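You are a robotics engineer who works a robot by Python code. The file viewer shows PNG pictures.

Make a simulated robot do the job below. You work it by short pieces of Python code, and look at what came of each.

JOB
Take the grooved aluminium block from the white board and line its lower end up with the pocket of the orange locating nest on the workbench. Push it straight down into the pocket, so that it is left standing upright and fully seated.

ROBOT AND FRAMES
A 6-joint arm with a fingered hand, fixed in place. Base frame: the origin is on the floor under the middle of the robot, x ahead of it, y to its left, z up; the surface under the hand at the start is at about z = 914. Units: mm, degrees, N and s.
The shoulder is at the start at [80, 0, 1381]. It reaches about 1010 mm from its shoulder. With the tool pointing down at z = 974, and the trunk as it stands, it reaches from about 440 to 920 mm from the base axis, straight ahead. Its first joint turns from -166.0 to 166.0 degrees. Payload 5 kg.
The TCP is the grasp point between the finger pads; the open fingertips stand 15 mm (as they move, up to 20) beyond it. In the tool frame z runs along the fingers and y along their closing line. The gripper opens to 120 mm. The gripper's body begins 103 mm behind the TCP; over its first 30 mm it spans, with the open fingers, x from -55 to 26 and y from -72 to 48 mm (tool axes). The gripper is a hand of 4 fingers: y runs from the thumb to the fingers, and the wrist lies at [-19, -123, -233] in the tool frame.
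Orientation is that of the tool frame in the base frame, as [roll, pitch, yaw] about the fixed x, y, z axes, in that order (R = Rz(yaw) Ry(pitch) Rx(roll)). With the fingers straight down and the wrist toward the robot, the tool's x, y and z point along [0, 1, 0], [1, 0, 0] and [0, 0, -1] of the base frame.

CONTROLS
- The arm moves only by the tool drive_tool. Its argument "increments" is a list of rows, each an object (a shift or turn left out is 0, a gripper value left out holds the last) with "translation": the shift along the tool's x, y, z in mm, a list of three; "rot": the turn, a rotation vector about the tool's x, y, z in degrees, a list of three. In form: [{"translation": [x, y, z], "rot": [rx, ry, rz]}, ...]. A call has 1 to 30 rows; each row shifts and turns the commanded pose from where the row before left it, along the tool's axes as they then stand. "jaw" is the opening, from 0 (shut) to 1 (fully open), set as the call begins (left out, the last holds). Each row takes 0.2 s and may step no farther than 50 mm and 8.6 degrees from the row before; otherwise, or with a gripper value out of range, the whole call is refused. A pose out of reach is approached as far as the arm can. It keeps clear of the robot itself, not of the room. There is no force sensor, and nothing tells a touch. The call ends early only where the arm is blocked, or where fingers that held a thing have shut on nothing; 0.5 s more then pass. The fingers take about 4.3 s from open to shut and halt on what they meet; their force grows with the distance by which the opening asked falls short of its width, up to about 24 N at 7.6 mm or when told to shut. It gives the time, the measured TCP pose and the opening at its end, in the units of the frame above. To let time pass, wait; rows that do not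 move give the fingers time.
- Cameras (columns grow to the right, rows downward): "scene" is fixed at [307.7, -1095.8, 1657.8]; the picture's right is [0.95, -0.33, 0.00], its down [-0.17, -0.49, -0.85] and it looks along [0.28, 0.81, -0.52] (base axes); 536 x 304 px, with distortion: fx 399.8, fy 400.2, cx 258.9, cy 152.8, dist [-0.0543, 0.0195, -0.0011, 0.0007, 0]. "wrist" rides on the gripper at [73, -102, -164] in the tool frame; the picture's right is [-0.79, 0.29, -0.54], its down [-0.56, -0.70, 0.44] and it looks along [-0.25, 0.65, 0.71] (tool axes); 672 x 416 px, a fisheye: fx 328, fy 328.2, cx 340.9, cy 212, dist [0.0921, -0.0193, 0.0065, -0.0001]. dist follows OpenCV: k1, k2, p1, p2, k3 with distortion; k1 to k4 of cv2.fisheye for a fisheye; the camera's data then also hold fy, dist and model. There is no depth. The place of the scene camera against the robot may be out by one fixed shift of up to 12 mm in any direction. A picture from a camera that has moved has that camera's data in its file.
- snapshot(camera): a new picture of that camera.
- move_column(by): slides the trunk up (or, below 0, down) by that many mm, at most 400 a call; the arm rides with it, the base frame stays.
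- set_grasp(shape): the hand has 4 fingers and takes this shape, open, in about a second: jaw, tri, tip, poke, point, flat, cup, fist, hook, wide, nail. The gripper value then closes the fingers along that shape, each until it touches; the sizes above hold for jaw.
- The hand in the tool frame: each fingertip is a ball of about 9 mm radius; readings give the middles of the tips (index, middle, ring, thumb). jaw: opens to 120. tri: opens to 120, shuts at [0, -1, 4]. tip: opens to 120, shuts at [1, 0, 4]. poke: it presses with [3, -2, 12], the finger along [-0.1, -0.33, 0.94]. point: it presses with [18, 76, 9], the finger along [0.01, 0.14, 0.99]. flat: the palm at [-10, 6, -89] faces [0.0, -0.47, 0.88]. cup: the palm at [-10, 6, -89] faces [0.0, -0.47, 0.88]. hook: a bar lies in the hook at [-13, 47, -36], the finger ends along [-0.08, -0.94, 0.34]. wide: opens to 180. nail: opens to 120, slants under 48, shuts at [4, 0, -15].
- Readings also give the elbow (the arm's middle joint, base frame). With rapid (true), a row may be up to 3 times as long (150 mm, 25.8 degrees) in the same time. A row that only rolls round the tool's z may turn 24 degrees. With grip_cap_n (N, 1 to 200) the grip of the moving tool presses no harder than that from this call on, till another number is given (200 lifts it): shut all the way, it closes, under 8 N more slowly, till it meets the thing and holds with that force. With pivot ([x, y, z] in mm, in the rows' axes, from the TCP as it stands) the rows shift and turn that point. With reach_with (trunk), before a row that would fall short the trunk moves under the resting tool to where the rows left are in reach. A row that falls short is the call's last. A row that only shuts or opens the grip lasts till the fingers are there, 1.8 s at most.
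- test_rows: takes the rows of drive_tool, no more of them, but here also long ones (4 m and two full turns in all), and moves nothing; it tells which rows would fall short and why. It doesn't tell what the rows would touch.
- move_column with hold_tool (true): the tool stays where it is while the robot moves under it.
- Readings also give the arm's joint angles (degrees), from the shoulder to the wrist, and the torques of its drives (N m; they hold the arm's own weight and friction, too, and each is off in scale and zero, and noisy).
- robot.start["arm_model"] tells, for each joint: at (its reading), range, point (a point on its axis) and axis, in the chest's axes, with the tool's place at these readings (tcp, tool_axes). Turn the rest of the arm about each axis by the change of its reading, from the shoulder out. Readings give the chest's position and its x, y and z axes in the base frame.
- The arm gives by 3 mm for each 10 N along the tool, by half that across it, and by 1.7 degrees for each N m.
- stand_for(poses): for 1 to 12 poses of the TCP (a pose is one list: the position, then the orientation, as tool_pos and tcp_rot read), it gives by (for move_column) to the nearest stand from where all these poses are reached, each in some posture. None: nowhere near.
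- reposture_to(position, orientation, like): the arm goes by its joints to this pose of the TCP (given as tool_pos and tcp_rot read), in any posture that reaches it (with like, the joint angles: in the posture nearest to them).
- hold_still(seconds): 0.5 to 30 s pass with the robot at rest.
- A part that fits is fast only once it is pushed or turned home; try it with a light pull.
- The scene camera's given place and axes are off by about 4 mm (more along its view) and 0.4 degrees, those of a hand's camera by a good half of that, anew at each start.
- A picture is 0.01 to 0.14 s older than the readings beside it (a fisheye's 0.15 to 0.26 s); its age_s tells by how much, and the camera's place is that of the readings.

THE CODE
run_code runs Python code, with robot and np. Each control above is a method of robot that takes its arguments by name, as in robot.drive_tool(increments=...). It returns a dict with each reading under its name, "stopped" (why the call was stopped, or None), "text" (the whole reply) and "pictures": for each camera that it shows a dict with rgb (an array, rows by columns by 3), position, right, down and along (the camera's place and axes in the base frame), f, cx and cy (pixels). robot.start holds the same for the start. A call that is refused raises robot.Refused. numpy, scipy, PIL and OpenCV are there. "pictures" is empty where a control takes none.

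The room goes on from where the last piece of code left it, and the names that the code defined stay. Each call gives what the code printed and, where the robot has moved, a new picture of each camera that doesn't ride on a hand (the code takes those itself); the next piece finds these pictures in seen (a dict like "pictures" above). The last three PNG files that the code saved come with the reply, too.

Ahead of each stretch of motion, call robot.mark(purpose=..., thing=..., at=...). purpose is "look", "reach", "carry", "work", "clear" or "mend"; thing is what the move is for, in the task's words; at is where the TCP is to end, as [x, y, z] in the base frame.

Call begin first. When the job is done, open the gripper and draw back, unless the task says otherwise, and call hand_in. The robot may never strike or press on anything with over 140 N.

Request:
begin()

```text
The code runs in /workdir/runs/start0.
time_s: 0.0
tool_pos: [603.0, -385.7, 1123.5]
tcp_rot: [180.0, -0.1, 90.0]
opening: 119.6
shape: jaw
fingertips: [[8.6, 67.6, 3.8], [-14.5, 69.0, 4.9], [-35.9, 69.0, 0.2], [0.4, -68.8, 2.0]]
joint angles: [45.3, 45.6, 0.0, 93.9, 27.0, -109.4, -29.3]
joint torques: [1.86, 28.43, -0.3, 10.34, 0.92, 1.11, -0.02]
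elbow: [303.7, -226.8, 1121.4]
trunk travel left (down, up): [-660.0, 180.0]
chest position: [0.1, 0.9, 1380.7]
chest axes: [[1.0, -0.0002, -0.0001], [0.0002, 1.0, 0.0002], [0.0001, -0.0002, 1.0]]
at 0 s; pictures: scene
```

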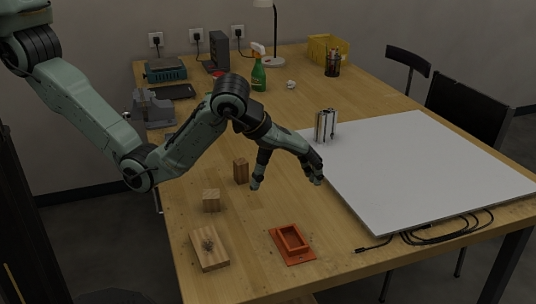

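```python
import cv2
from PIL import Image
print(robot.start.keys())
print(robot.start['arm_model'])
s=robot.snapshot(camera='scene'); w=robot.snapshot(camera='wrist')
print(s['text']); print(w['text'])
S=s['pictures']['scene']; W=w['pictures']['wrist']
print({k:v for k,v in S.items() if k!='rgb'});print({k:v for k,v in W.items() if k!='rgb'})
def save(img,name,box=None,z=2):
    if box is not None: img=img[box[1]:box[3],box[0]:box[2]]
    Image.fromarray(cv2.resize(img,None,fx=z,fy=z,interpolation=cv2.INTER_CUBIC)).save(name)
save(S['rgb'],'s.png',z=3); save(W['rgb'],'w.png',z=2)
```

```text
dict_keys(['stopped', 'text', 'time_s', 'tool_pos', 'tcp_rot', 'opening', 'shape', 'fingertips', 'joint angles', 'joint torques', 'elbow', 'trunk travel left (down, up)', 'chest position', 'chest axes', 'pictures', 'arm_model'])
{'at': [45.31, 45.62, 0.0, 93.86, 26.96, -109.4, -29.32], 'range': [[-164.0, 164.0], [-66.0, 124.0], [0.0, 0.0], [2.0, 147.0], [-164.0, 164.0], [-115.0, 115.0], [-172.0, 172.0]], 'point': [[79.9, 0.2, 105.1], [79.9, 0.2, 0.1], [141.3, -61.9, -85.3], [303.6, -225.9, -256.9], [373.9, -297.1, -199.4], [479.5, -403.8, -23.7], [521.7, -403.9, -79.6]], 'axis': [[0.0001, -0.0002, -1.0], [-0.711, -0.7032, 0.0], [0.0, 0.0, 0.0], [-0.711, -0.7032, 0.0], [0.4569, -0.4619, 0.7602], [-0.3914, -0.8718, -0.2945], [0.6018, -0.0004, -0.7987]], 'slides': [False, False, False, False, False, False, False], 'tcp': [602.4, -384.5, -256.7], 'tool_axes': [[0.0002, 1.0, -0.0003], [1.0, -0.0002, -0.0001], [-0.0001, -0.0003, -1.0]]}
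taken
taken
{'position': array([  307.7, -1095.8,  1657.8]), 'right': array([ 0.9454, -0.3261,  0.    ]), 'down': array([-0.1692, -0.4907, -0.8548]), 'along': array([ 0.2787,  0.808 , -0.519 ]), 'f': 399.8, 'cx': 258.9, 'cy': 152.8, 'fy': 400.2, 'dist': array([-0.0543,  0.0195, -0.0011,  0.0007,  0.    ]), 'model': 'radial', 'age_s': 0.056}
{'position': array([ 501.1, -311. , 1286.9]), 'right': array([ 0.2893, -0.7883,  0.5429]), 'down': array([-0.6996, -0.5613, -0.4422]), 'along': array([ 0.6534, -0.2518, -0.7139]), 'f': 328.0, 'cx': 340.9, 'cy': 212.0, 'fy': 328.2, 'dist': array([ 0.0921, -0.0193,  0.0065, -0.0001]), 'model': 'fisheye', 'age_s': 0.203}
at 0 s; pictures: s.png, w.png
```

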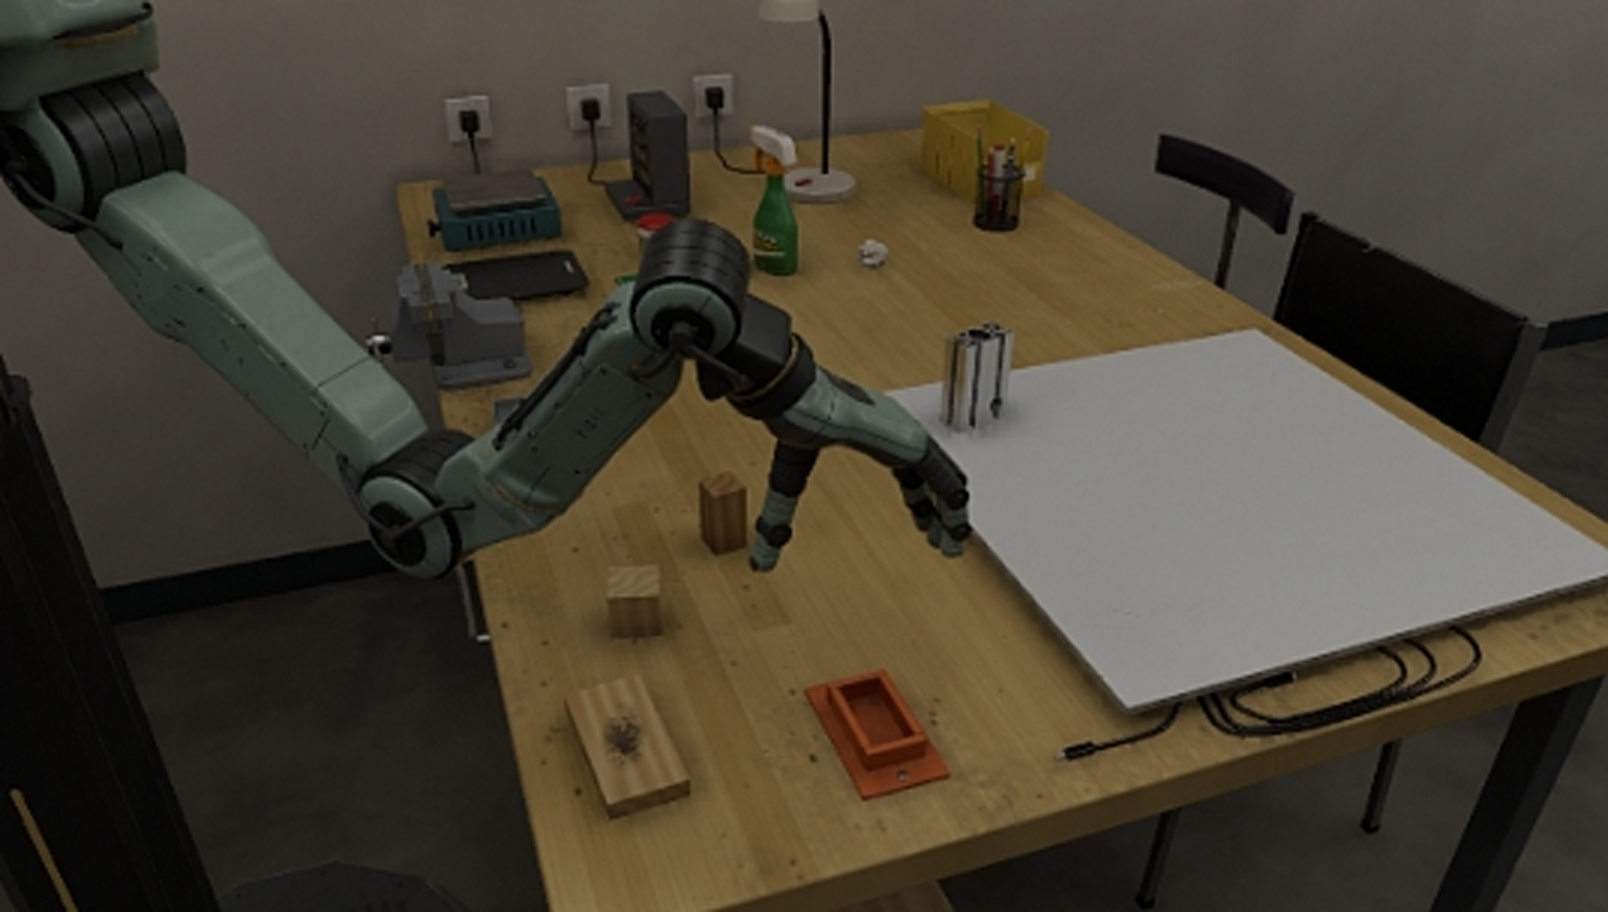

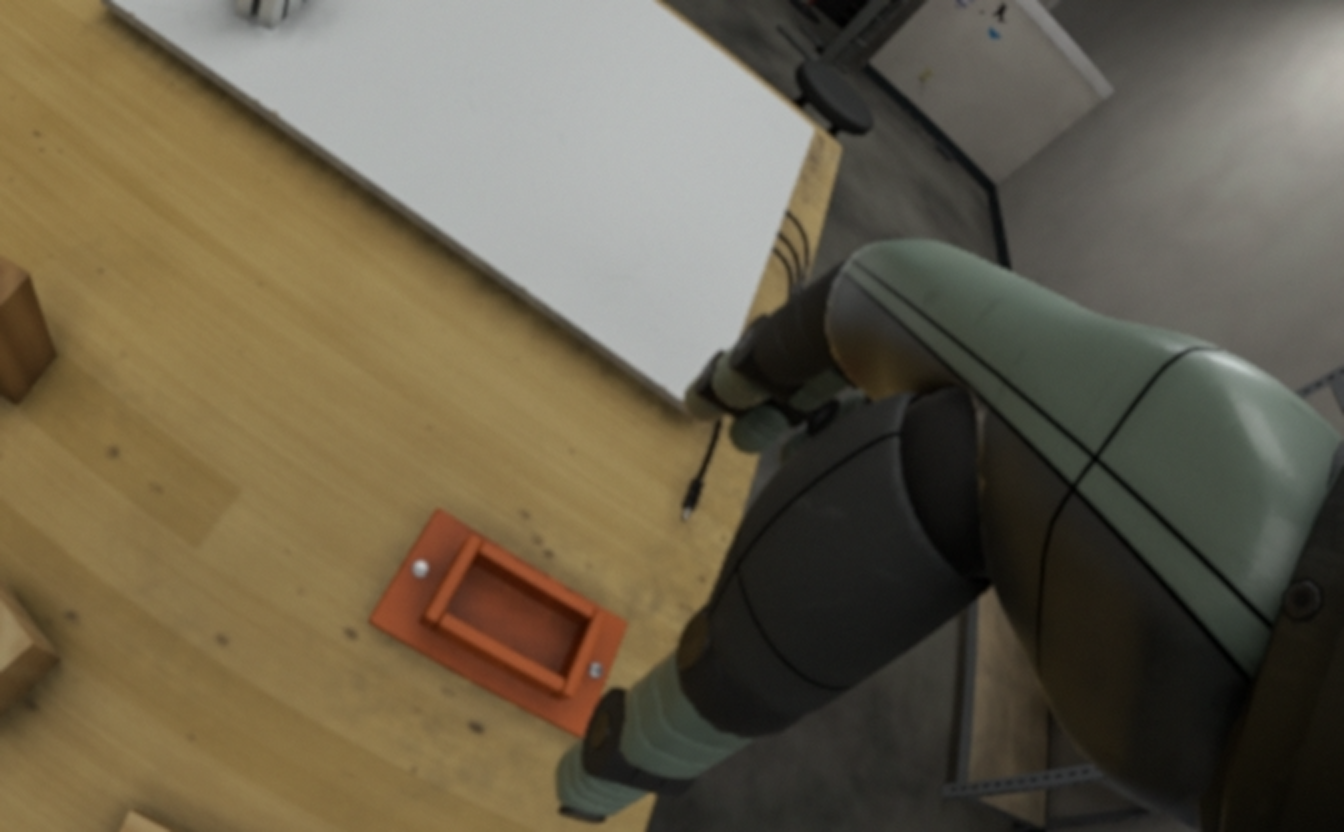

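```python
def avg(cam,n=8):
    ps=[robot.snapshot(camera=cam)['pictures'][cam] for i in range(n)]
    P=dict(ps[-1]); P['rgb']=np.mean([p['rgb'].astype(float) for p in ps],0).round().astype(np.uint8)
    P['sd']=np.std([p['rgb'].astype(float) for p in ps],0).mean()
    return P
S0=avg('scene');W0=avg('wrist')
print(S0['sd'],W0['sd'])
def KK(P): return np.array([[P['f'],0,P['cx']],[0,P['fy'],P['cy']],[0,0,1.]])
def RR(P): return np.array([P['right'],P['down'],P['along']],float)
def proj(P,X):
    X=np.atleast_2d(np.array(X,float)); c=(X-P['position'])@RR(P).T
    if P['model']=='fisheye':
        return cv2.fisheye.projectPoints(c.reshape(-1,1,3),np.zeros(3),np.zeros(3),KK(P),np.array(P['dist'],float))[0].reshape(-1,2)
    return cv2.projectPoints(c,np.zeros(3),np.zeros(3),KK(P),np.array(P['dist'],float))[0].reshape(-1,2)
def ray(P,uv):
    uv=np.array(uv,float).reshape(-1,1,2)
    if P['model']=='fisheye': n=cv2.fisheye.undistortPoints(uv,KK(P),np.array(P['dist'],float))
    else: n=cv2.undistortPoints(uv,KK(P),np.array(P['dist'],float))
    n=n.reshape(-1,2); d=np.c_[n,np.ones(len(n))]@RR(P)
    return d/np.linalg.norm(d,axis=1,keepdims=True)
def onz(P,uv,z):
    d=ray(P,uv); return P['position']+d*((z-P['position'][2])/d[:,2:3])
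def tri(obs):
    A=np.zeros((3,3));b=np.zeros(3);L=[]
    for P,uv in obs:
        d=ray(P,uv)[0]; M=np.eye(3)-np.outer(d,d);A+=M;b+=M@P['position'];L.append((M,P['position']))
    X=np.linalg.solve(A,b); return X,[np.linalg.norm(M@(X-p)) for M,p in L]
def crop(P,name,box,z=10,lines=None,gamma=0.75,tick=10):
    img=P['rgb'][box[1]:box[3],box[0]:box[2]]
    img=(255*(img/255.)**gamma).astype(np.uint8)
    im=cv2.resize(img,None,fx=z,fy=z,interpolation=cv2.INTER_CUBIC).copy()
    for u in range(box[0],box[2]):
        if u%tick==0:
            x=int((u-box[0]+.5)*z); cv2.line(im,(x,0),(x,8),(0,255,255),1); cv2.putText(im,str(u),(x-12,20),0,0.4,(0,255,255),1)
    for v in range(box[1],box[3]):
        if v%tick==0:
            y=int((v-box[1]+.5)*z); cv2.line(im,(0,y),(8,y),(0,255,255),1); cv2.putText(im,str(v),(10,y+4),0,0.4,(0,255,255),1)
    if lines:
        for L,col in lines:
            q=(proj(P,L)-box[:2]+.5)*z-.5
            cv2.polylines(im,[np.round(q*16).astype(np.int32)],False,col,1,cv2.LINE_AA,4)
    Image.fromarray(im).save(name)
crop(S0,'a.png',(300,98,350,150),z=18)
crop(S0,'b.png',(260,215,325,275),z=16)
crop(W0,'c.png',(175,245,325,380),z=7)
```

```text
0.6893547417232287 3.2078251557202933
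at 0 s; pictures: a.png, b.png, c.png
```

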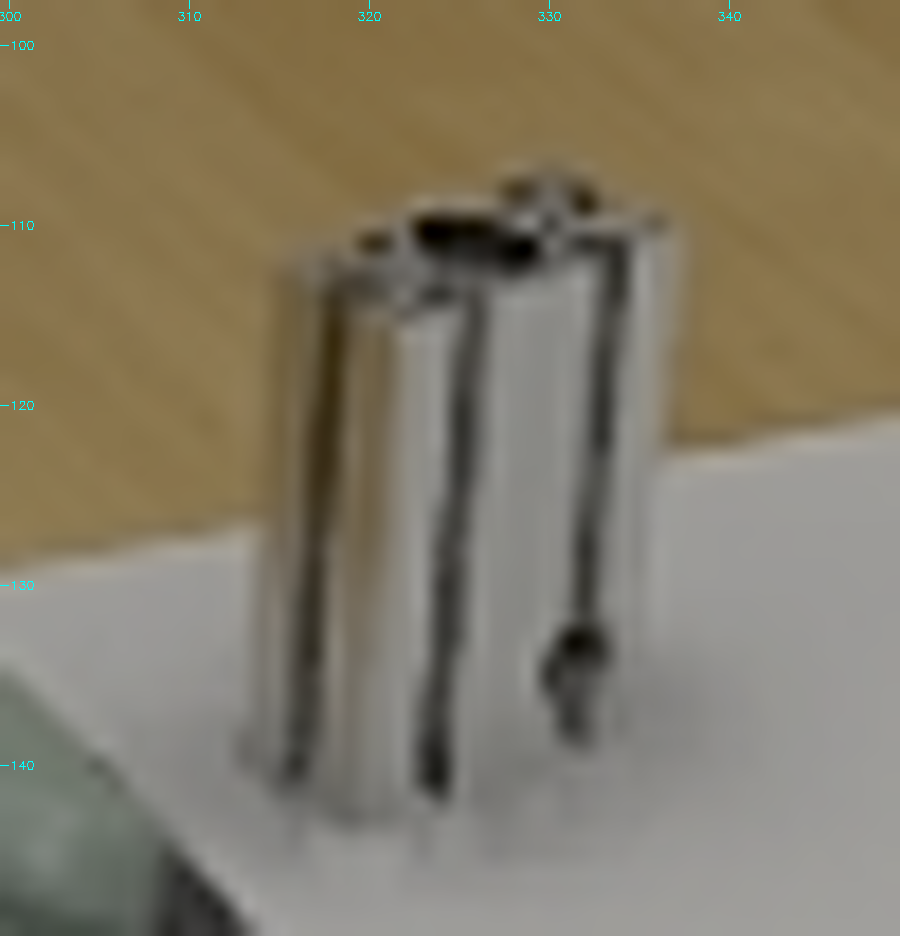

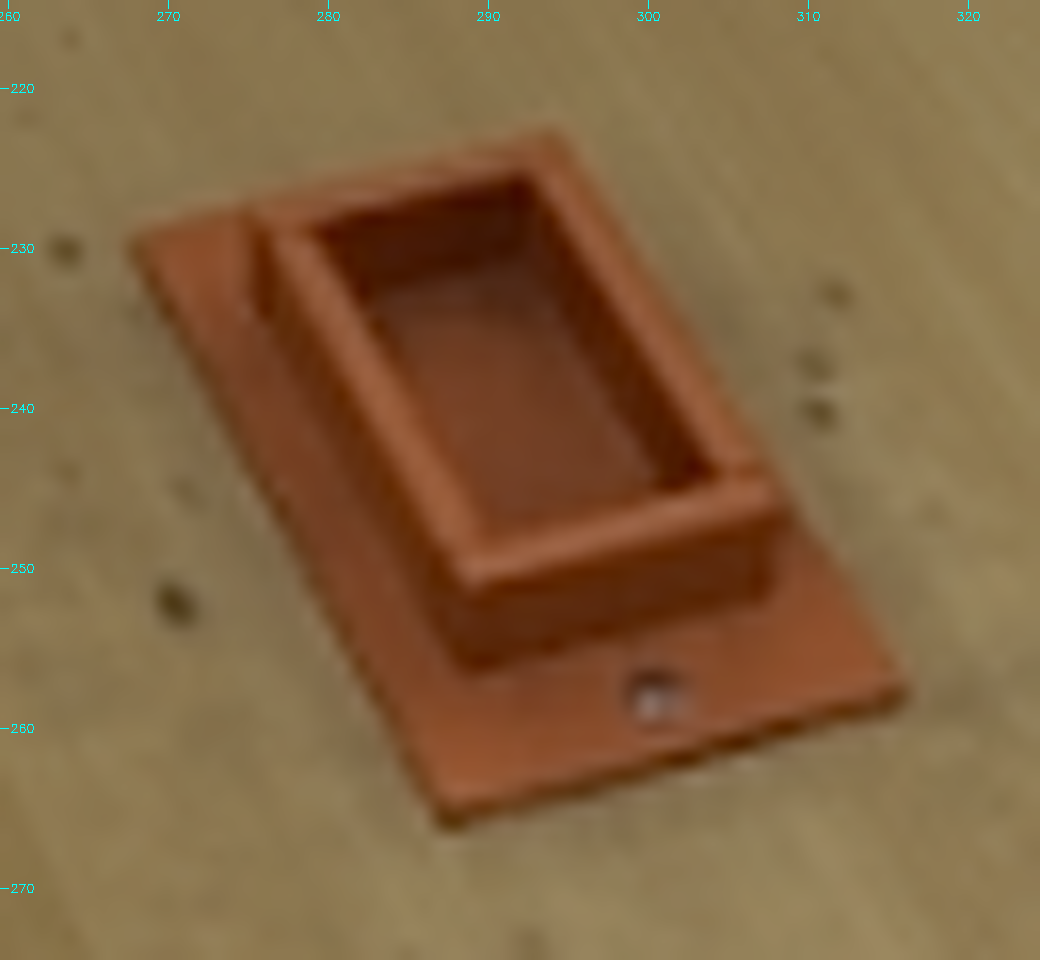

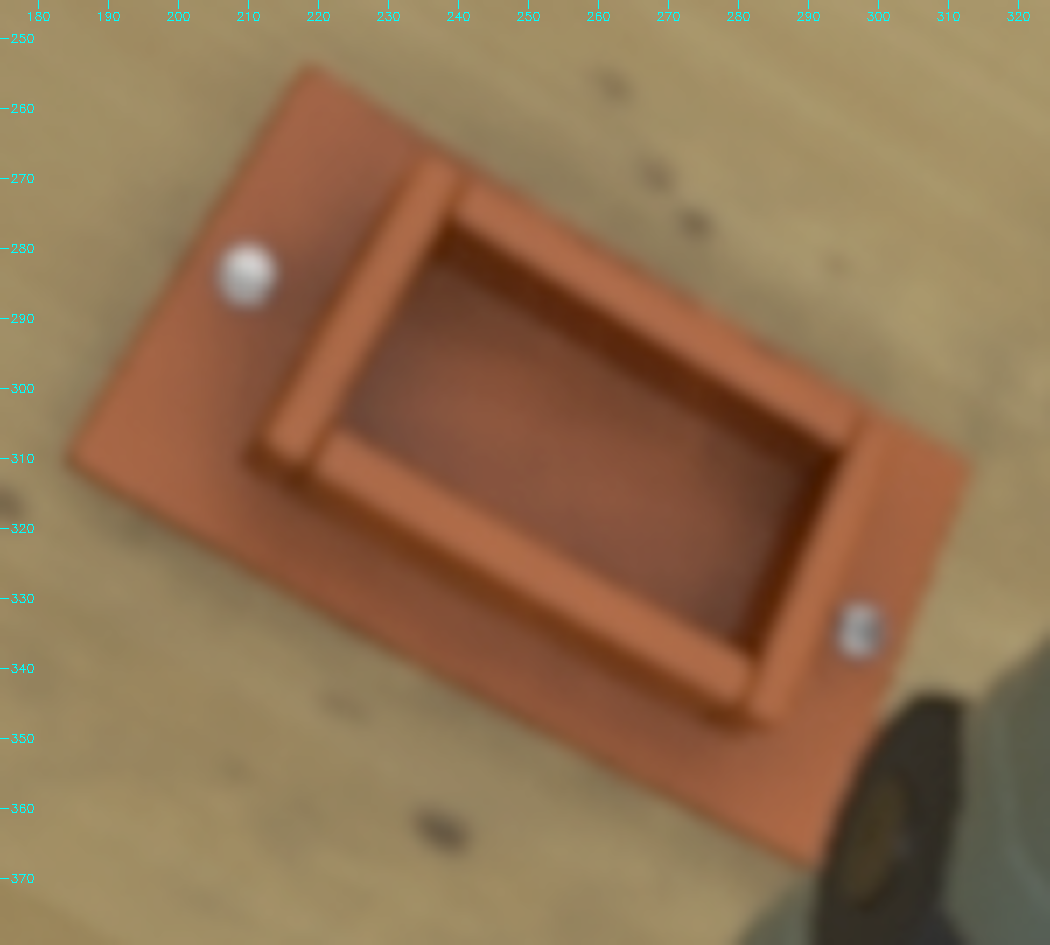

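```python
np.set_printoptions(precision=2,suppress=True)
def px(box,z,xy): return np.array(box[:2])+(np.array(xy,float)+.5)/z-.5
b=lambda xy:px((260,215),16,xy); c=lambda xy:px((175,245),7,xy); a=lambda xy:px((300,98),18,xy)
pairs={'baseFL':((130,243),(66,458)),'baseNR':((908,688),(975,462)),'inFL':((315,235),(338,425)),'inFR':((530,175),(452,218)),'inNR':((715,475),(840,455)),'inNL':((490,535),(755,665)),'screw':((655,697),(860,631)),'spot':((176,606),(441,831)),'spot2':((819,411),(694,223)),'spot3':((835,293),(612,86))}
for k,(p,q) in pairs.items():
    print(k,*tri([(S0,b(p)),(W0,c(q))]),onz(S0,b(p),914),onz(W0,c(q),914))
for z in (920,925,930):
    print(z,onz(S0,a([(245,750),(360,822),(635,735)]),z))
for z in (1015,1025,1035):
    print(z,onz(S0,a([(278,258),(405,320),(685,225),(555,168)]),z))
crop(W0,'c.png',(40,0,200,70),z=7)
crop(S0,'b.png',(280,100,400,250),z=7)
```

```text
baseFL [ 597.19 -319.64  906.04] [np.float64(3.6796289888149083), np.float64(3.679628988814796)] [[ 597.97 -327.45  914.  ]] [[ 591.51 -318.95  914.  ]]
baseNR [ 677.41 -461.83  910.49] [np.float64(2.2176144642743614), np.float64(2.2176144642740283)] [[ 678.14 -464.06  914.  ]] [[ 673.34 -459.99  914.  ]]
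inFL [ 618.09 -352.49  929.49] [np.float64(3.4661979976133366), np.float64(3.4661979976135266)] [[ 628.51 -335.9   914.  ]] [[ 619.38 -353.82  914.  ]]
inFR [ 657.72 -351.99  930.59] [np.float64(3.078234677598354), np.float64(3.0782346775980804)] [[ 669.2  -333.88  914.  ]] [[ 661.51 -353.61  914.  ]]
inNR [ 656.37 -429.42  932.86] [np.float64(3.187353518767137), np.float64(3.1873535187673823)] [[ 669.08 -411.    914.  ]] [[ 661.   -435.14  914.  ]]
inNL [ 616.75 -430.07  933.33] [np.float64(3.692104840388472), np.float64(3.6921048403885965)] [[ 629.09 -411.5   914.  ]] [[ 619.   -435.81  914.  ]]
screw [ 637.16 -452.33  912.79] [np.float64(2.929472191466601), np.float64(2.929472191466564)] [[ 639.81 -452.68  914.  ]] [[ 633.63 -451.29  914.  ]]
spot [ 574.91 -401.47  904.93] [np.float64(3.899006004401759), np.float64(3.899006004401707)] [[ 575.7  -409.65  914.  ]] [[ 569.33 -398.57  914.  ]]
spot2 [ 693.6  -394.75  903.86] [np.float64(2.7783859904585833), np.float64(2.7783859904584554)] [[ 691.5  -403.08  914.  ]] [[ 685.49 -392.22  914.  ]]
spot3 [ 708.99 -368.95  903.17] [np.float64(2.6715419315857503), np.float64(2.6715419315855713)] [[ 706.22 -378.18  914.  ]] [[ 700.18 -367.13  914.  ]]
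920 [[ 929.34   79.44  920.  ]
 [ 938.59   44.28  920.  ]
 [1009.88   58.5   920.  ]]
925 [[ 925.13   71.47  925.  ]
 [ 934.32   36.56  925.  ]
 [1005.12   50.67  925.  ]]
930 [[ 920.92   63.51  930.  ]
 [ 930.04   28.83  930.  ]
 [1000.36   42.85  930.  ]]
1015 [[ 946.44  114.56 1015.  ]
 [ 958.11   79.64 1015.  ]
 [1034.34  101.45 1015.  ]
 [1021.84  135.65 1015.  ]]
1025 [[ 936.5    95.73 1025.  ]
 [ 947.99   61.35 1025.  ]
 [1023.03   82.83 1025.  ]
 [1010.73  116.49 1025.  ]]
1035 [[ 926.57   76.9  1035.  ]
 [ 937.87   43.07 1035.  ]
 [1011.73   64.2  1035.  ]
 [ 999.62   97.34 1035.  ]]
at 0 s; pictures: c.png, b.png
```

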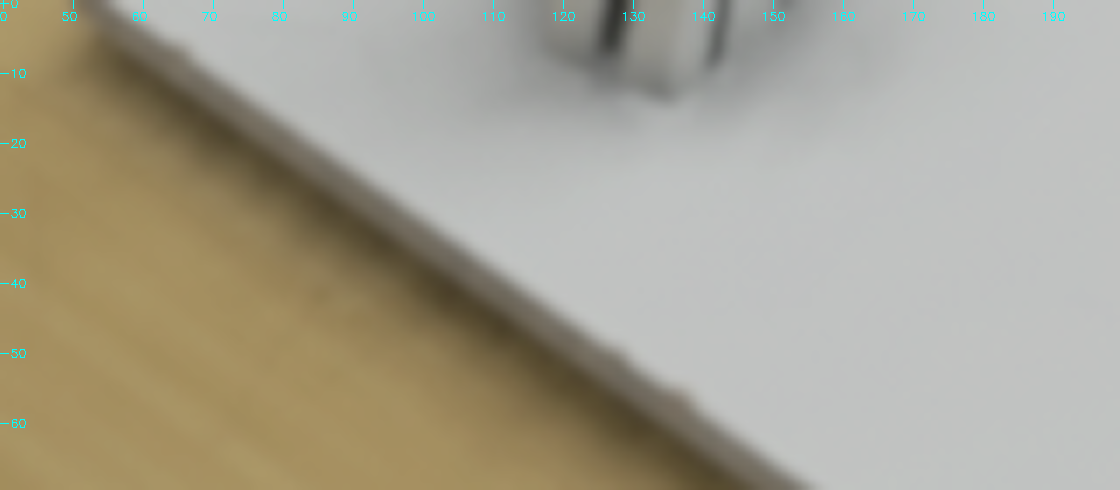

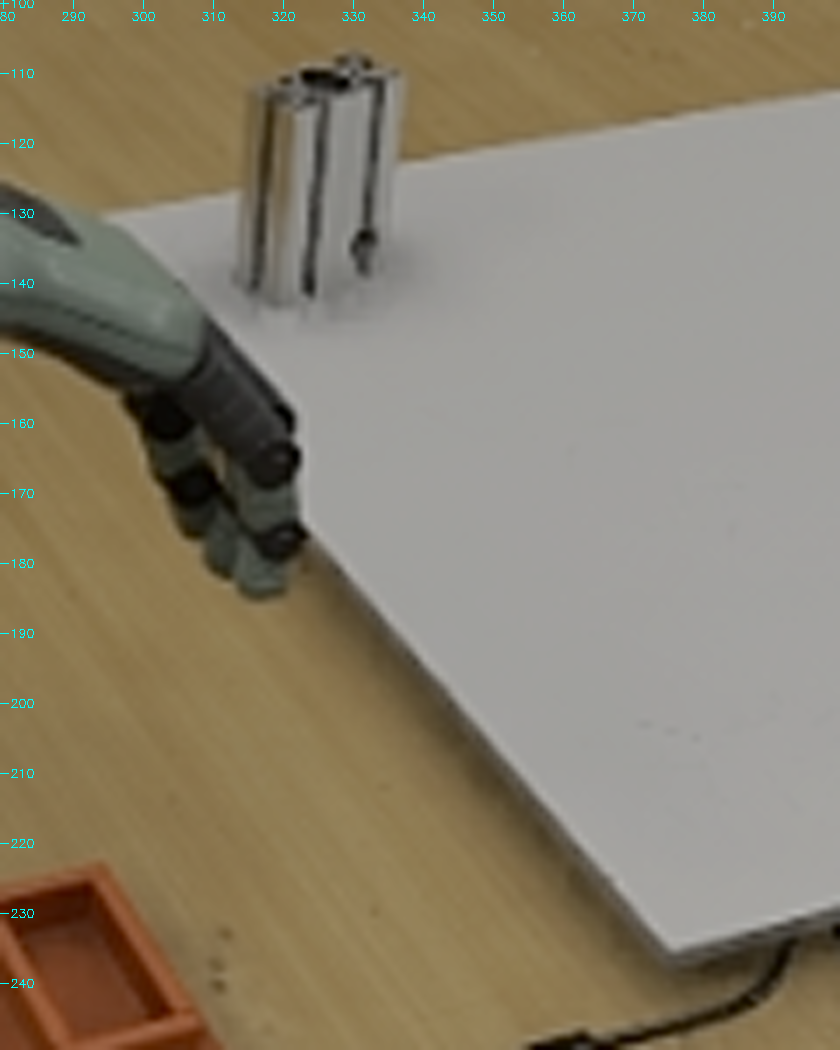

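```python
from scipy.spatial.transform import Rotation as Rot, Slerp
from scipy.optimize import least_squares
print(tri([(S0,a((360,822))),(W0,(134.8,13.6))]))
print(tri([(S0,a((245,750))),(W0,(117,4.5))]))
print('board corner',tri([(S0,(375.5,235.5)),(W0,(341,201))]))
am=robot.start['arm_model']
q0=np.array(am['at']);PT=np.array(am['point']);AX=np.array(am['axis']);rng=np.array(am['range'])
def fk(q,chest=(0.1,0.9,1380.7),full=False):
    R=np.eye(3);t=np.zeros(3);pts=[]
    for i in range(7):
        pts.append(R@PT[i]+t+chest)
        if i==2: continue
        Ri=Rot.from_rotvec(AX[i]/np.linalg.norm(AX[i])*np.radians(q[i]-q0[i])).as_matrix()
        t=R@(PT[i]-Ri@PT[i])+t;R=R@Ri
    p=R@np.array(am['tcp'])+t+chest;Rt=R@np.array(am['tool_axes']).T
    return (p,Rt,np.array(pts)) if full else (p,Rt)
idx=[0,1,3,4,5,6]
def ik(p,R,qs=q0,chest=(0.1,0.9,1380.7)):
    def f(x):
        q=np.zeros(7);q[idx]=x;pp,RRr=fk(q,chest);return np.r_[pp-p,300*Rot.from_matrix(RRr@R.T).as_rotvec()]
    r=least_squares(f,np.clip(np.array(qs)[idx],rng[idx,0]+.01,rng[idx,1]-.01),bounds=(rng[idx,0],rng[idx,1]))
    q=np.zeros(7);q[idx]=r.x;return q,np.linalg.norm(r.fun)
def toolR(close,lean=0,side=0):
    R0=np.array([[0,1,0],[1,0,0],[0,0,-1.]]).T
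    return Rot.from_euler('z',close,degrees=True).as_matrix()@R0@Rot.from_euler('x',-lean,degrees=True).as_matrix()@Rot.from_euler('y',side,degrees=True).as_matrix()
print(toolR(15,10))
for lean in (0,3,5,8,10,15):
    for dz in (0,-60,-100):
        q,e=ik(np.array([962,55,1015.]),toolR(15,lean),chest=(0.1,.9,1380.7+dz)); print(lean,dz,q,round(e,1))
for lean in (0,5,10):
  for z in (1010,1060,1110):
    q,e=ik(np.array([637,-391,z]),toolR(-90,lean)); print('nest',lean,z,q,round(e,1),fk(q,full=True)[2][3])
```

```text
(array([943.86,  54.06, 913.22]), [np.float64(0.44363880449356763), np.float64(0.44363880449374726)])
(array([937.35,  94.1 , 911.66]), [np.float64(0.8409502556437104), np.float64(0.8409502556436291)])
board corner (array([ 869.5 , -437.96,  906.4 ]), [np.float64(0.10200242233958771), np.float64(0.10200242233969649)])
[[-0.26  0.95  0.17]
 [ 0.97  0.25  0.04]
 [ 0.    0.17 -0.98]]
0 0 [ -0.38  74.25   0.    11.94  11.2  -48.09 -18.89] 23.5
0 -60 [ -0.33  78.81   0.    11.94  10.62 -53.24 -17.89] 16.7
0 -100 [ -0.31  81.85   0.    11.94  10.29 -56.46 -17.26] 14.3
3 0 [ -0.12  73.77   0.    11.94  12.87 -45.78 -20.28] 15.3
3 -60 [ -0.07  78.39   0.    11.94  12.11 -51.03 -19.07] 8.0
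3 -100 [ -0.05  81.46   0.    11.94  11.67 -54.31 -18.31] 5.4
5 0 [  0.06  73.42   0.    11.94  14.12 -44.19 -21.34] 10.0
5 -60 [  0.12  78.08   0.    11.94  13.21 -49.51 -19.96] 2.4
5 -100 [  0.13  79.31   0.    16.03  12.33 -54.97 -18.5 ] 0.0
8 0 [  0.34  72.86   0.    11.94  16.24 -41.76 -23.18] 2.3
8 -60 [  0.36  70.27   0.    27.71  13.28 -54.75 -18.74] 0.0
8 -100 [  0.36  71.57   0.    31.6   12.53 -59.82 -17.36] 0.0
10 0 [  0.51  67.66   0.    22.32  16.03 -45.18 -22.15] 0.0
10 -60 [  0.52  67.06   0.    33.68  13.73 -55.58 -18.57] 0.0
10 -100 [  0.52  68.7    0.    36.9   13.03 -60.31 -17.25] 0.0
15 0 [  0.89  60.1    0.    35.87  17.36 -46.38 -22.09] 0.0
15 -60 [  0.89  61.31   0.    43.41  15.33 -54.79 -18.91] 0.0
15 -100 [  0.89  63.2    0.    46.21  14.54 -59.32 -17.47] 0.0
nest 0 1010 [  26.6    40.26    0.     81.84  -33.28 -101.32   50.59] 0.0 [ 341.69 -129.93 1095.21]
nest 0 1060 [  26.6    43.81    0.     84.28  -34.09 -106.3    47.17] 0.0 [ 356.98 -137.58 1113.85]
nest 0 1110 [  26.6    47.94    0.     85.62  -35.14 -110.81   43.89] 0.0 [ 373.46 -145.83 1136.86]
nest 5 1010 [ 24.88  38.37   0.    83.35 -37.88 -98.7   51.33] 0.0 [ 336.78 -117.99 1085.69]
nest 5 1060 [  24.88   41.84    0.     86.01  -38.63 -103.53   47.46] 0.0 [ 352.55 -125.3  1103.4 ]
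nest 5 1110 [  24.88   45.92    0.     87.59  -39.63 -107.92   43.75] 0.0 [ 369.76 -133.28 1125.47]
nest 10 1010 [ 23.21  36.52   0.    84.39 -42.5  -95.92  52.45] 0.0 [ 331.27 -106.67 1076.73]
nest 10 1060 [  23.21   39.9     0.     87.33  -43.13 -100.56   48.12] 0.0 [ 347.29 -113.54 1093.36]
nest 10 1110 [  23.21   43.89    0.     89.17  -44.03 -104.79   43.99] 0.0 [ 365.05 -121.16 1114.33]
at 0 s; pictures: none, as the robot has not moved
```

```python
def pose(r): return np.array(r['tool_pos'],float),Rot.from_euler('xyz',r['tcp_rot'],degrees=True).as_matrix()
cp,cR=pose(robot.start)
S0['tp'],S0['tR']=W0['tp'],W0['tR']=pose(robot.start)
lines=[]
for y in (-70,-46,0,46,70): lines.append((np.array([[0,y,10],[0,y,-100]])@cR.T+cp,(255,0,0)))
for z in (0,-25,-50,-100): lines.append((np.array([[0,-80,z],[0,80,z]])@cR.T+cp,(0,0,255)))
crop(S0,'a.png',(235,110,340,200),z=11,lines=lines)
def mkrows(poses,p=None,R=None):
    p=cp if p is None else p; R=cR if R is None else R
    rows=[]
    for pn,Rn in poses:
        rows.append({'translation':(R.T@(pn-p)).round(3).tolist(),'rot':Rot.from_matrix(R.T@Rn).as_rotvec(degrees=True).round(4).tolist()}); p,R=pn,Rn
    return rows
def line(p1,R1,n,p0=None,R0=None,ease=True):
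    p0=cp if p0 is None else p0; R0=cR if R0 is None else R0
    sl=Slerp([0,1],Rot.from_matrix([R0,R1])); out=[]
    for i in range(1,n+1):
        t=i/n; s=(0.4*t+0.6*(3*t*t-2*t**3)) if ease else t; s=min(s,1)
        out.append((p0+(np.array(p1)-p0)*s,sl(s).as_matrix()))
    return out
pre=np.array([905,35,1120.]);Rpre=toolR(15,7)
print(robot.test_rows(increments=mkrows(line(pre,Rpre,16)))['text'])
for lean in (5,7,10):
    e=Rot.from_matrix(toolR(15,lean)).as_euler('xyz',degrees=True).tolist()
    print(lean,robot.stand_for(poses=[[965,65,1015]+e])['text'],robot.stand_for(poses=[[965,65,1080]+e])['text'])
```

```text
every row is in reach
fingertips at the last pose, as now bent (base frame): [[968.0, 61.0, 1124.0], [975.0, 40.0, 1123.0], [980.0, 19.0, 1128.0], [839.0, 18.0, 1109.0]]
5 by: None by: None
7 by: None by: None
10 by: None by: None
at 0 s; pictures: scene, a.png
```

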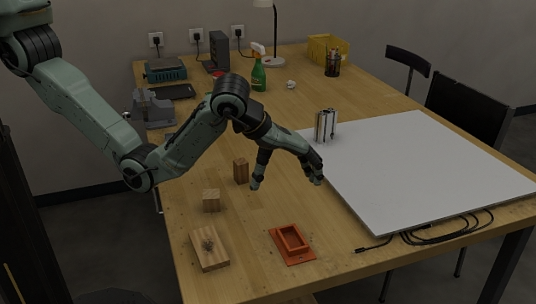

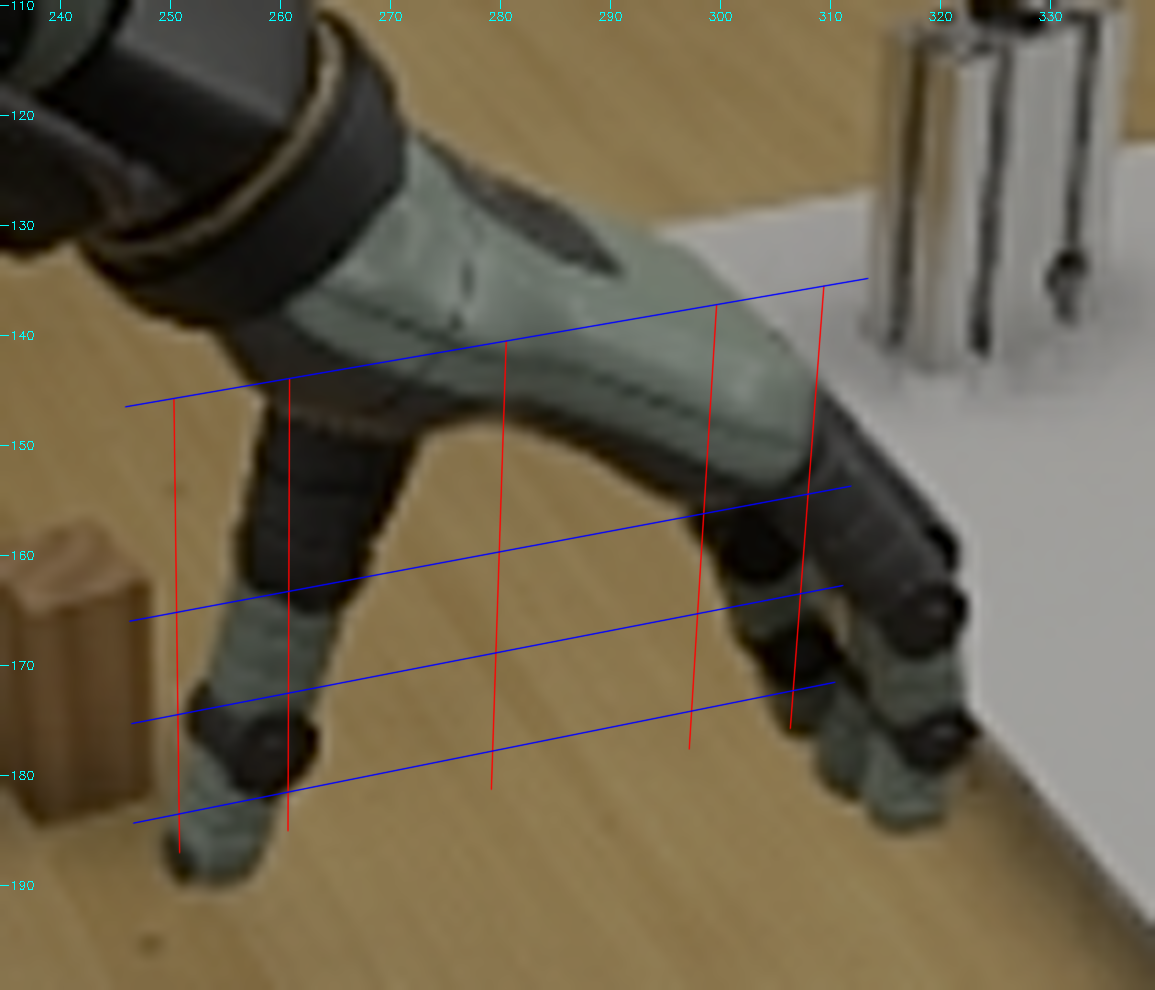

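```python
for x in (955,970):
  for lean in (5,10,15,20,25):
    Rg=toolR(15,lean);e=Rot.from_matrix(Rg).as_euler('xyz',degrees=True).tolist()
    t=robot.test_rows(increments=mkrows(line(pre,Rg,10)+[(np.array([x,65,1080.]),Rg),(np.array([x,65,1015.]),Rg)]))['text']
    print(x,lean,robot.stand_for(poses=[[x,65,1015]+e])['text'],'|',t.split('fingertips')[0])
```

```text
955 5 by: None | would fall short: row 12 (row 12: the arm is stretched; short by 22.0 mm and 0.0 degrees; the last pose is in reach with the trunk moved by -50.0 mm; with reach_with the robot looks for a place from which the rows are in reach)

955 10 by: None | every row is in reach

955 15 by: -100.0 | every row is in reach

955 20 by: -100.0 | every row is in reach

955 25 by: -200.0 | every row is in reach

970 5 by: None | would fall short: row 11, 12 (row 11: the arm is stretched; short by 12.0 mm and 0.0 degrees; no clear posture reaches the last pose from here; with reach_with the robot looks for a place from which the rows are in reach)

970 10 by: None | would fall short: row 12 (row 12: the arm is stretched; short by 11.0 mm and 0.0 degrees; the last pose is in reach with the trunk moved by -50.0 mm; with reach_with the robot looks for a place from which the rows are in reach)

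970 15 by: None | every row is in reach

970 20 by: -100.0 | every row is in reach

970 25 by: -200.0 | every row is in reach
at 0 s; pictures: scene
```

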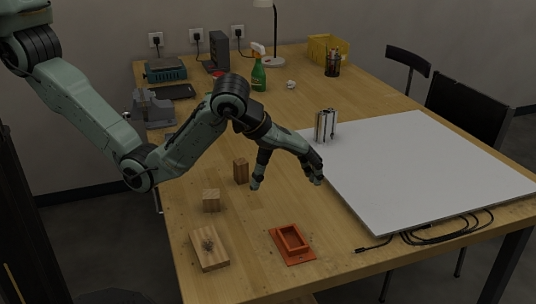

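```python
LOG=[]
def go(poses,**kw):
    global cp,cR,last
    r=robot.drive_tool(increments=mkrows(poses),**kw); cp,cR=np.array(poses[-1][0],float),poses[-1][1]; last=r; LOG.append(r)
    p,R=pose(r)
    print('stopped',r['stopped'],'t',r['time_s'],'pos',p,'err',p-cp,Rot.from_matrix(R@cR.T).as_rotvec(degrees=True),'open',r['opening'])
    print(' q',r['joint angles'],'tau',r['joint torques'],'chest',r['chest position'])
    return r
def look(n=8):
    S=avg('scene',4);W=avg('wrist',n)
    for P in (S,W): P['tp'],P['tR']=pose(last); P['tips']=np.array(last['fingertips'])
    return S,W
pre=np.array([915,45,1120.]);Rpre=toolR(15,10)
robot.mark(purpose='reach',thing='grooved aluminium block',at=[962,65,1020])
r=robot.set_grasp(shape='tri');print(r['text'])
mid=cp+(pre-cp)*0.68; Rmid=Slerp([0,1],Rot.from_matrix([cR,Rpre]))(0.68).as_matrix()
go(line(mid,Rmid,11))
S1,W1=look()
save(W1['rgb'],'w.png',z=2)
```

```text
time_s: 0.9
tool_pos: [603.0, -385.5, 1123.5]
tcp_rot: [180.0, -0.1, 90.0]
opening: 118.4
shape: tri
fingertips: [[10.4, 67.9, 3.3], [-10.5, 69.2, 5.4], [-32.5, -7.3, -62.2], [0.0, -70.2, 0.8]]
joint angles: [45.3, 45.6, 0.0, 93.9, 26.9, -109.4, -29.3]
joint torques: [1.65, 28.67, -0.38, 10.2, 0.9, 1.08, 0.01]
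elbow: [303.7, -226.8, 1121.4]
trunk travel left (down, up): [-660.0, 180.0]
chest position: [0.1, 0.9, 1380.7]
chest axes: [[1.0, 0.0001, 0.0], [-0.0001, 1.0, 0.0002], [0.0, -0.0002, 1.0]]
stopped None t 3.6 pos [ 814.8  -91.3 1120.9] err [-0.36  1.52 -0.22] [-0.23  0.07  0.1 ] open 118.4
 q [13.1, 48.2, 0.0, 83.9, 15.9, -91.0, -17.0] tau [1.79, 30.31, -0.44, 12.4, 0.84, 1.47, -0.02] chest [0.2, 1.1, 1380.7]
at 4 s; pictures: scene, w.png
```

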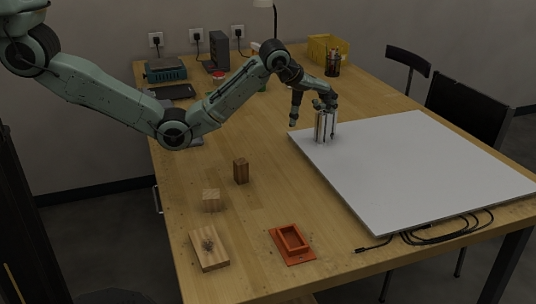

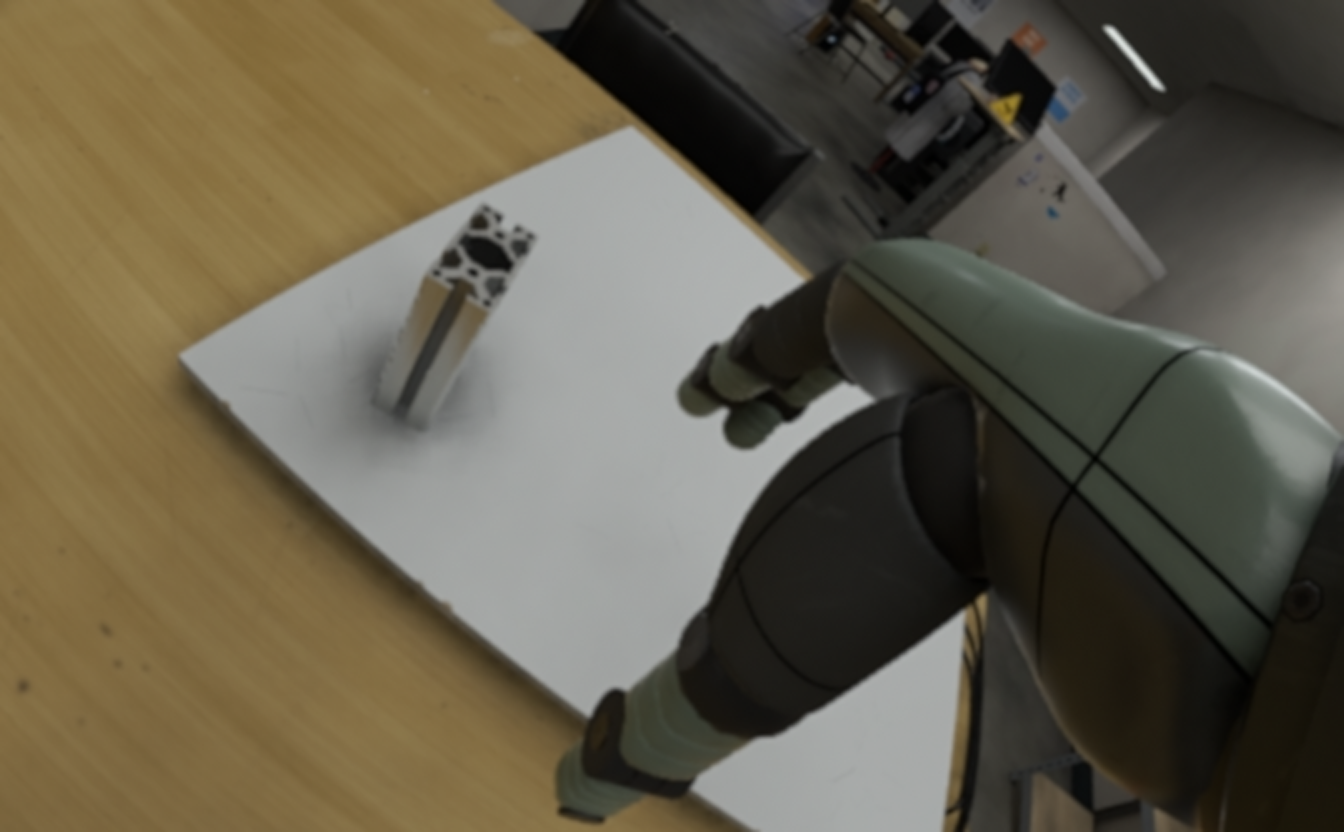

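```python
crop(W1,'a.png',(175,90,285,230),z=8)
crop(S1,'b.png',(275,100,345,150),z=14)
```

```text
at 4 s; pictures: a.png, b.png
```

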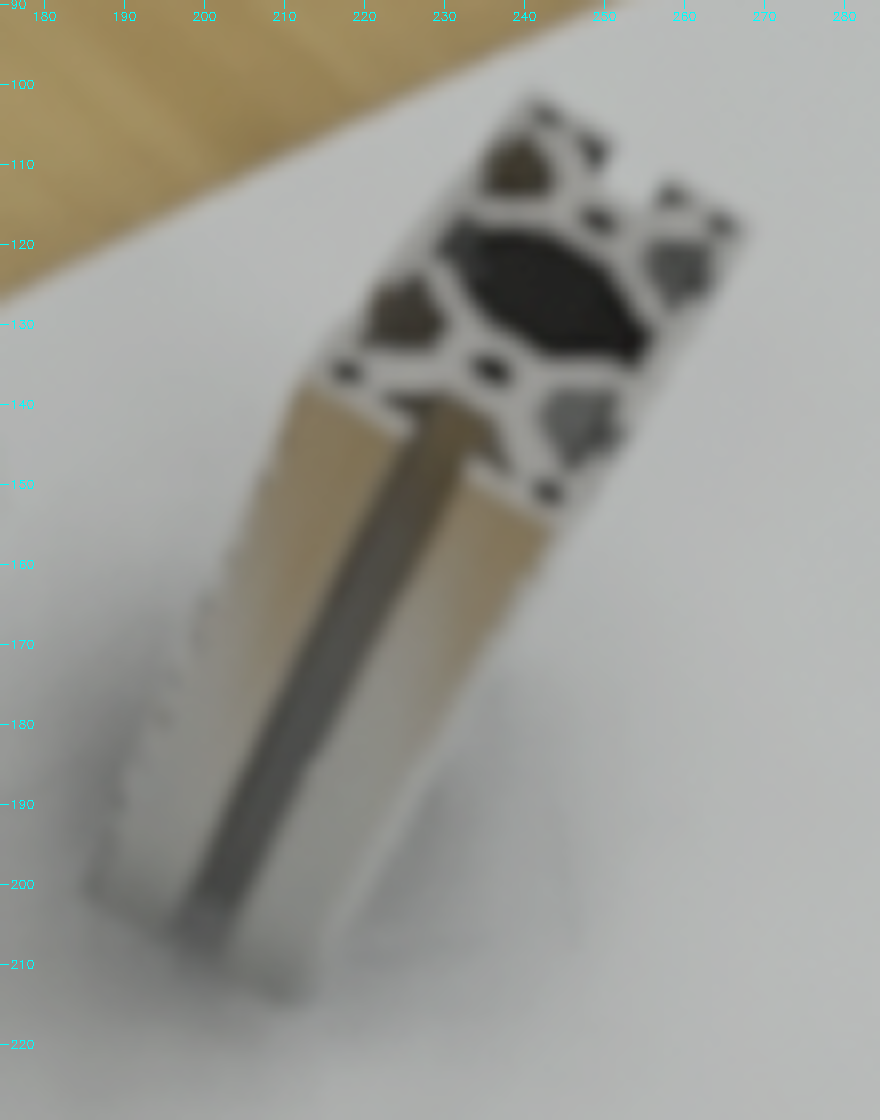

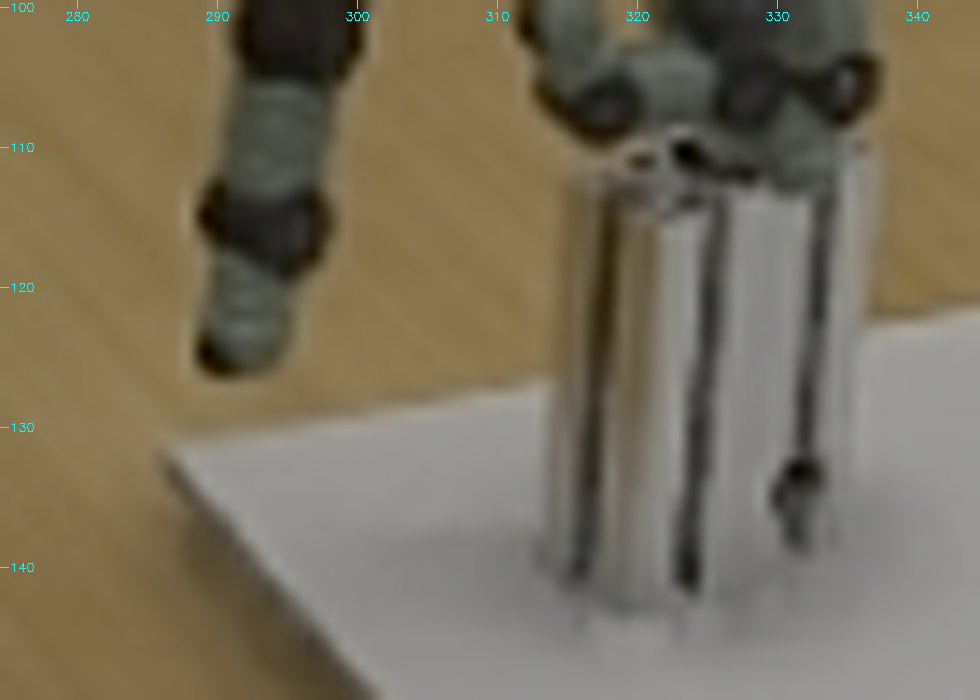

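```python
d=lambda xy:px((175,90),8,xy)
# corners: (sx,sy,sz): sx along long axis(+ far), sy + left
obsB=[(W1,(-1,1,1),d((300,374))),(W1,(-1,-1,1),d((560,530))),(W1,(1,-1,1),d((755,225))),(W1,(1,1,1),d((530,85))),
(W1,(-1,1,0),d((78,895))),(W1,(-1,-1,0),d((300,1018))),(W0,(-1,-1,0),(134.8,14.2)),(W0,(-1,1,0),(117,4.5)),
(S0,(-1,1,0),a((243,752))),(S0,(-1,-1,0),a((360,825))),(S0,(-1,1,1),a((278,258))),(S0,(-1,-1,1),a((405,320))),(S0,(1,-1,1),a((688,225))),(S0,(1,1,1),a((555,165)))]
def corner(x,s):
    cx_,cy_,z0,yaw,L,Wd,H=x[:7]
    return np.array([cx_,cy_,z0])+Rot.from_euler('z',yaw,degrees=True).apply([s[0]*L/2,s[1]*Wd/2,s[2]*H])
def adjS(P,e):
    Q=dict(P);Q['position']=P['position']+e[:3];Rr=Rot.from_rotvec(e[3:6],degrees=True)
    for k in('right','down','along'):Q[k]=Rr.apply(P[k])
    return Q
def f(x):
    r=[]
    for P,s,uv in obsB:
        Q=adjS(P,x[7:13]) if P['model']!='fisheye' else P
        r+=list((proj(Q,corner(x,s))[0]-uv)/0.6)
    Q=adjS(S0,x[7:13])
    for k,(p,q) in pairs.items():
        X,e=tri([(Q,b(p)),(W0,c(q))]); r+=list((proj(Q,X)[0]-b(p))/0.5)
        if k.startswith('spot'): r.append((X[2]-914)/3)
    return np.r_[r,x[7:10]/8,x[10:13]/0.4,(x[4]-2*x[5])/2]
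res=least_squares(f,[970,70,920,15,75,38,110,0,0,0,0,0,0]);print(res.x,res.fun)
print(tri([(W0,(134.8,14.2)),(W1,d((300,1018)))]))
```

```text
[941.45  54.54 941.18  16.68  74.56  36.63 111.17  -0.24   5.08   0.7
   0.08   0.     0.56] [ 0.47  0.15  1.77  0.76 -0.02  0.16  0.31  0.28 -0.65 -0.73 -1.68 -1.2
  0.67 -1.3  -1.44  1.9  -0.4  -0.08  0.08 -0.07 -0.04 -0.21  0.06  0.25
 -0.4   0.26 -0.08 -0.07  0.34 -0.07  0.37 -0.15  0.18 -0.04  0.16 -0.05
 -0.14  0.13 -0.26  0.16  0.13 -0.01 -0.01  0.05 -0.22  0.09  0.    0.18
  0.13 -0.03  0.21 -0.03  0.63  0.09  0.21  0.01  1.4   0.64]
(array([910.46,  25.28, 940.87]), [np.float64(0.9493154133619767), np.float64(0.9493154133618027)])
at 4 s; pictures: none, as the robot has not moved
```

```python
robot.mark(purpose='reach',thing='grooved aluminium block',at=[941,55,1030])
pre=np.array([930,48,1105.]);Rpre=toolR(16.5,7)
print(robot.test_rows(increments=mkrows(line(pre,Rpre,7)))['text'])
go(line(pre,Rpre,7))
S2,W2=look()
save(W2['rgb'],'w.png',z=2)
def boxlines(x,col=(255,0,0)):
    L=[]
    for z in (0,1): L.append((np.array([corner(x,(sx,sy,z)) for sx,sy in((-1,-1),(-1,1),(1,1),(1,-1),(-1,-1))]),col))
    for sx in(-1,1):
        for sy in(-1,1): L.append((np.array([corner(x,(sx,sy,z)) for z in np.linspace(0,1,5)]),col))
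    return L
crop(W2,'a.png',(190,220,350,400),z=6,lines=boxlines(res.x))
```

```text
every row is in reach
fingertips at the last pose, as now bent (base frame): [[992.0, 79.0, 1109.0], [999.0, 58.0, 1108.0], [924.0, 13.0, 1168.0], [863.0, 29.0, 1094.0]]
stopped None t 5.4 pos [ 930.2   48.5 1105.3] err [0.2 0.5 0.3] [-0.21  0.36 -0.3 ] open 118.4
 q [0.9, 63.6, 0.0, 47.8, 12.5, -69.5, -17.0] tau [1.85, 35.06, -0.2, 14.02, 0.82, 1.42, 0.04] chest [0.2, 1.4, 1380.7]
at 5 s; pictures: scene, w.png, a.png
```

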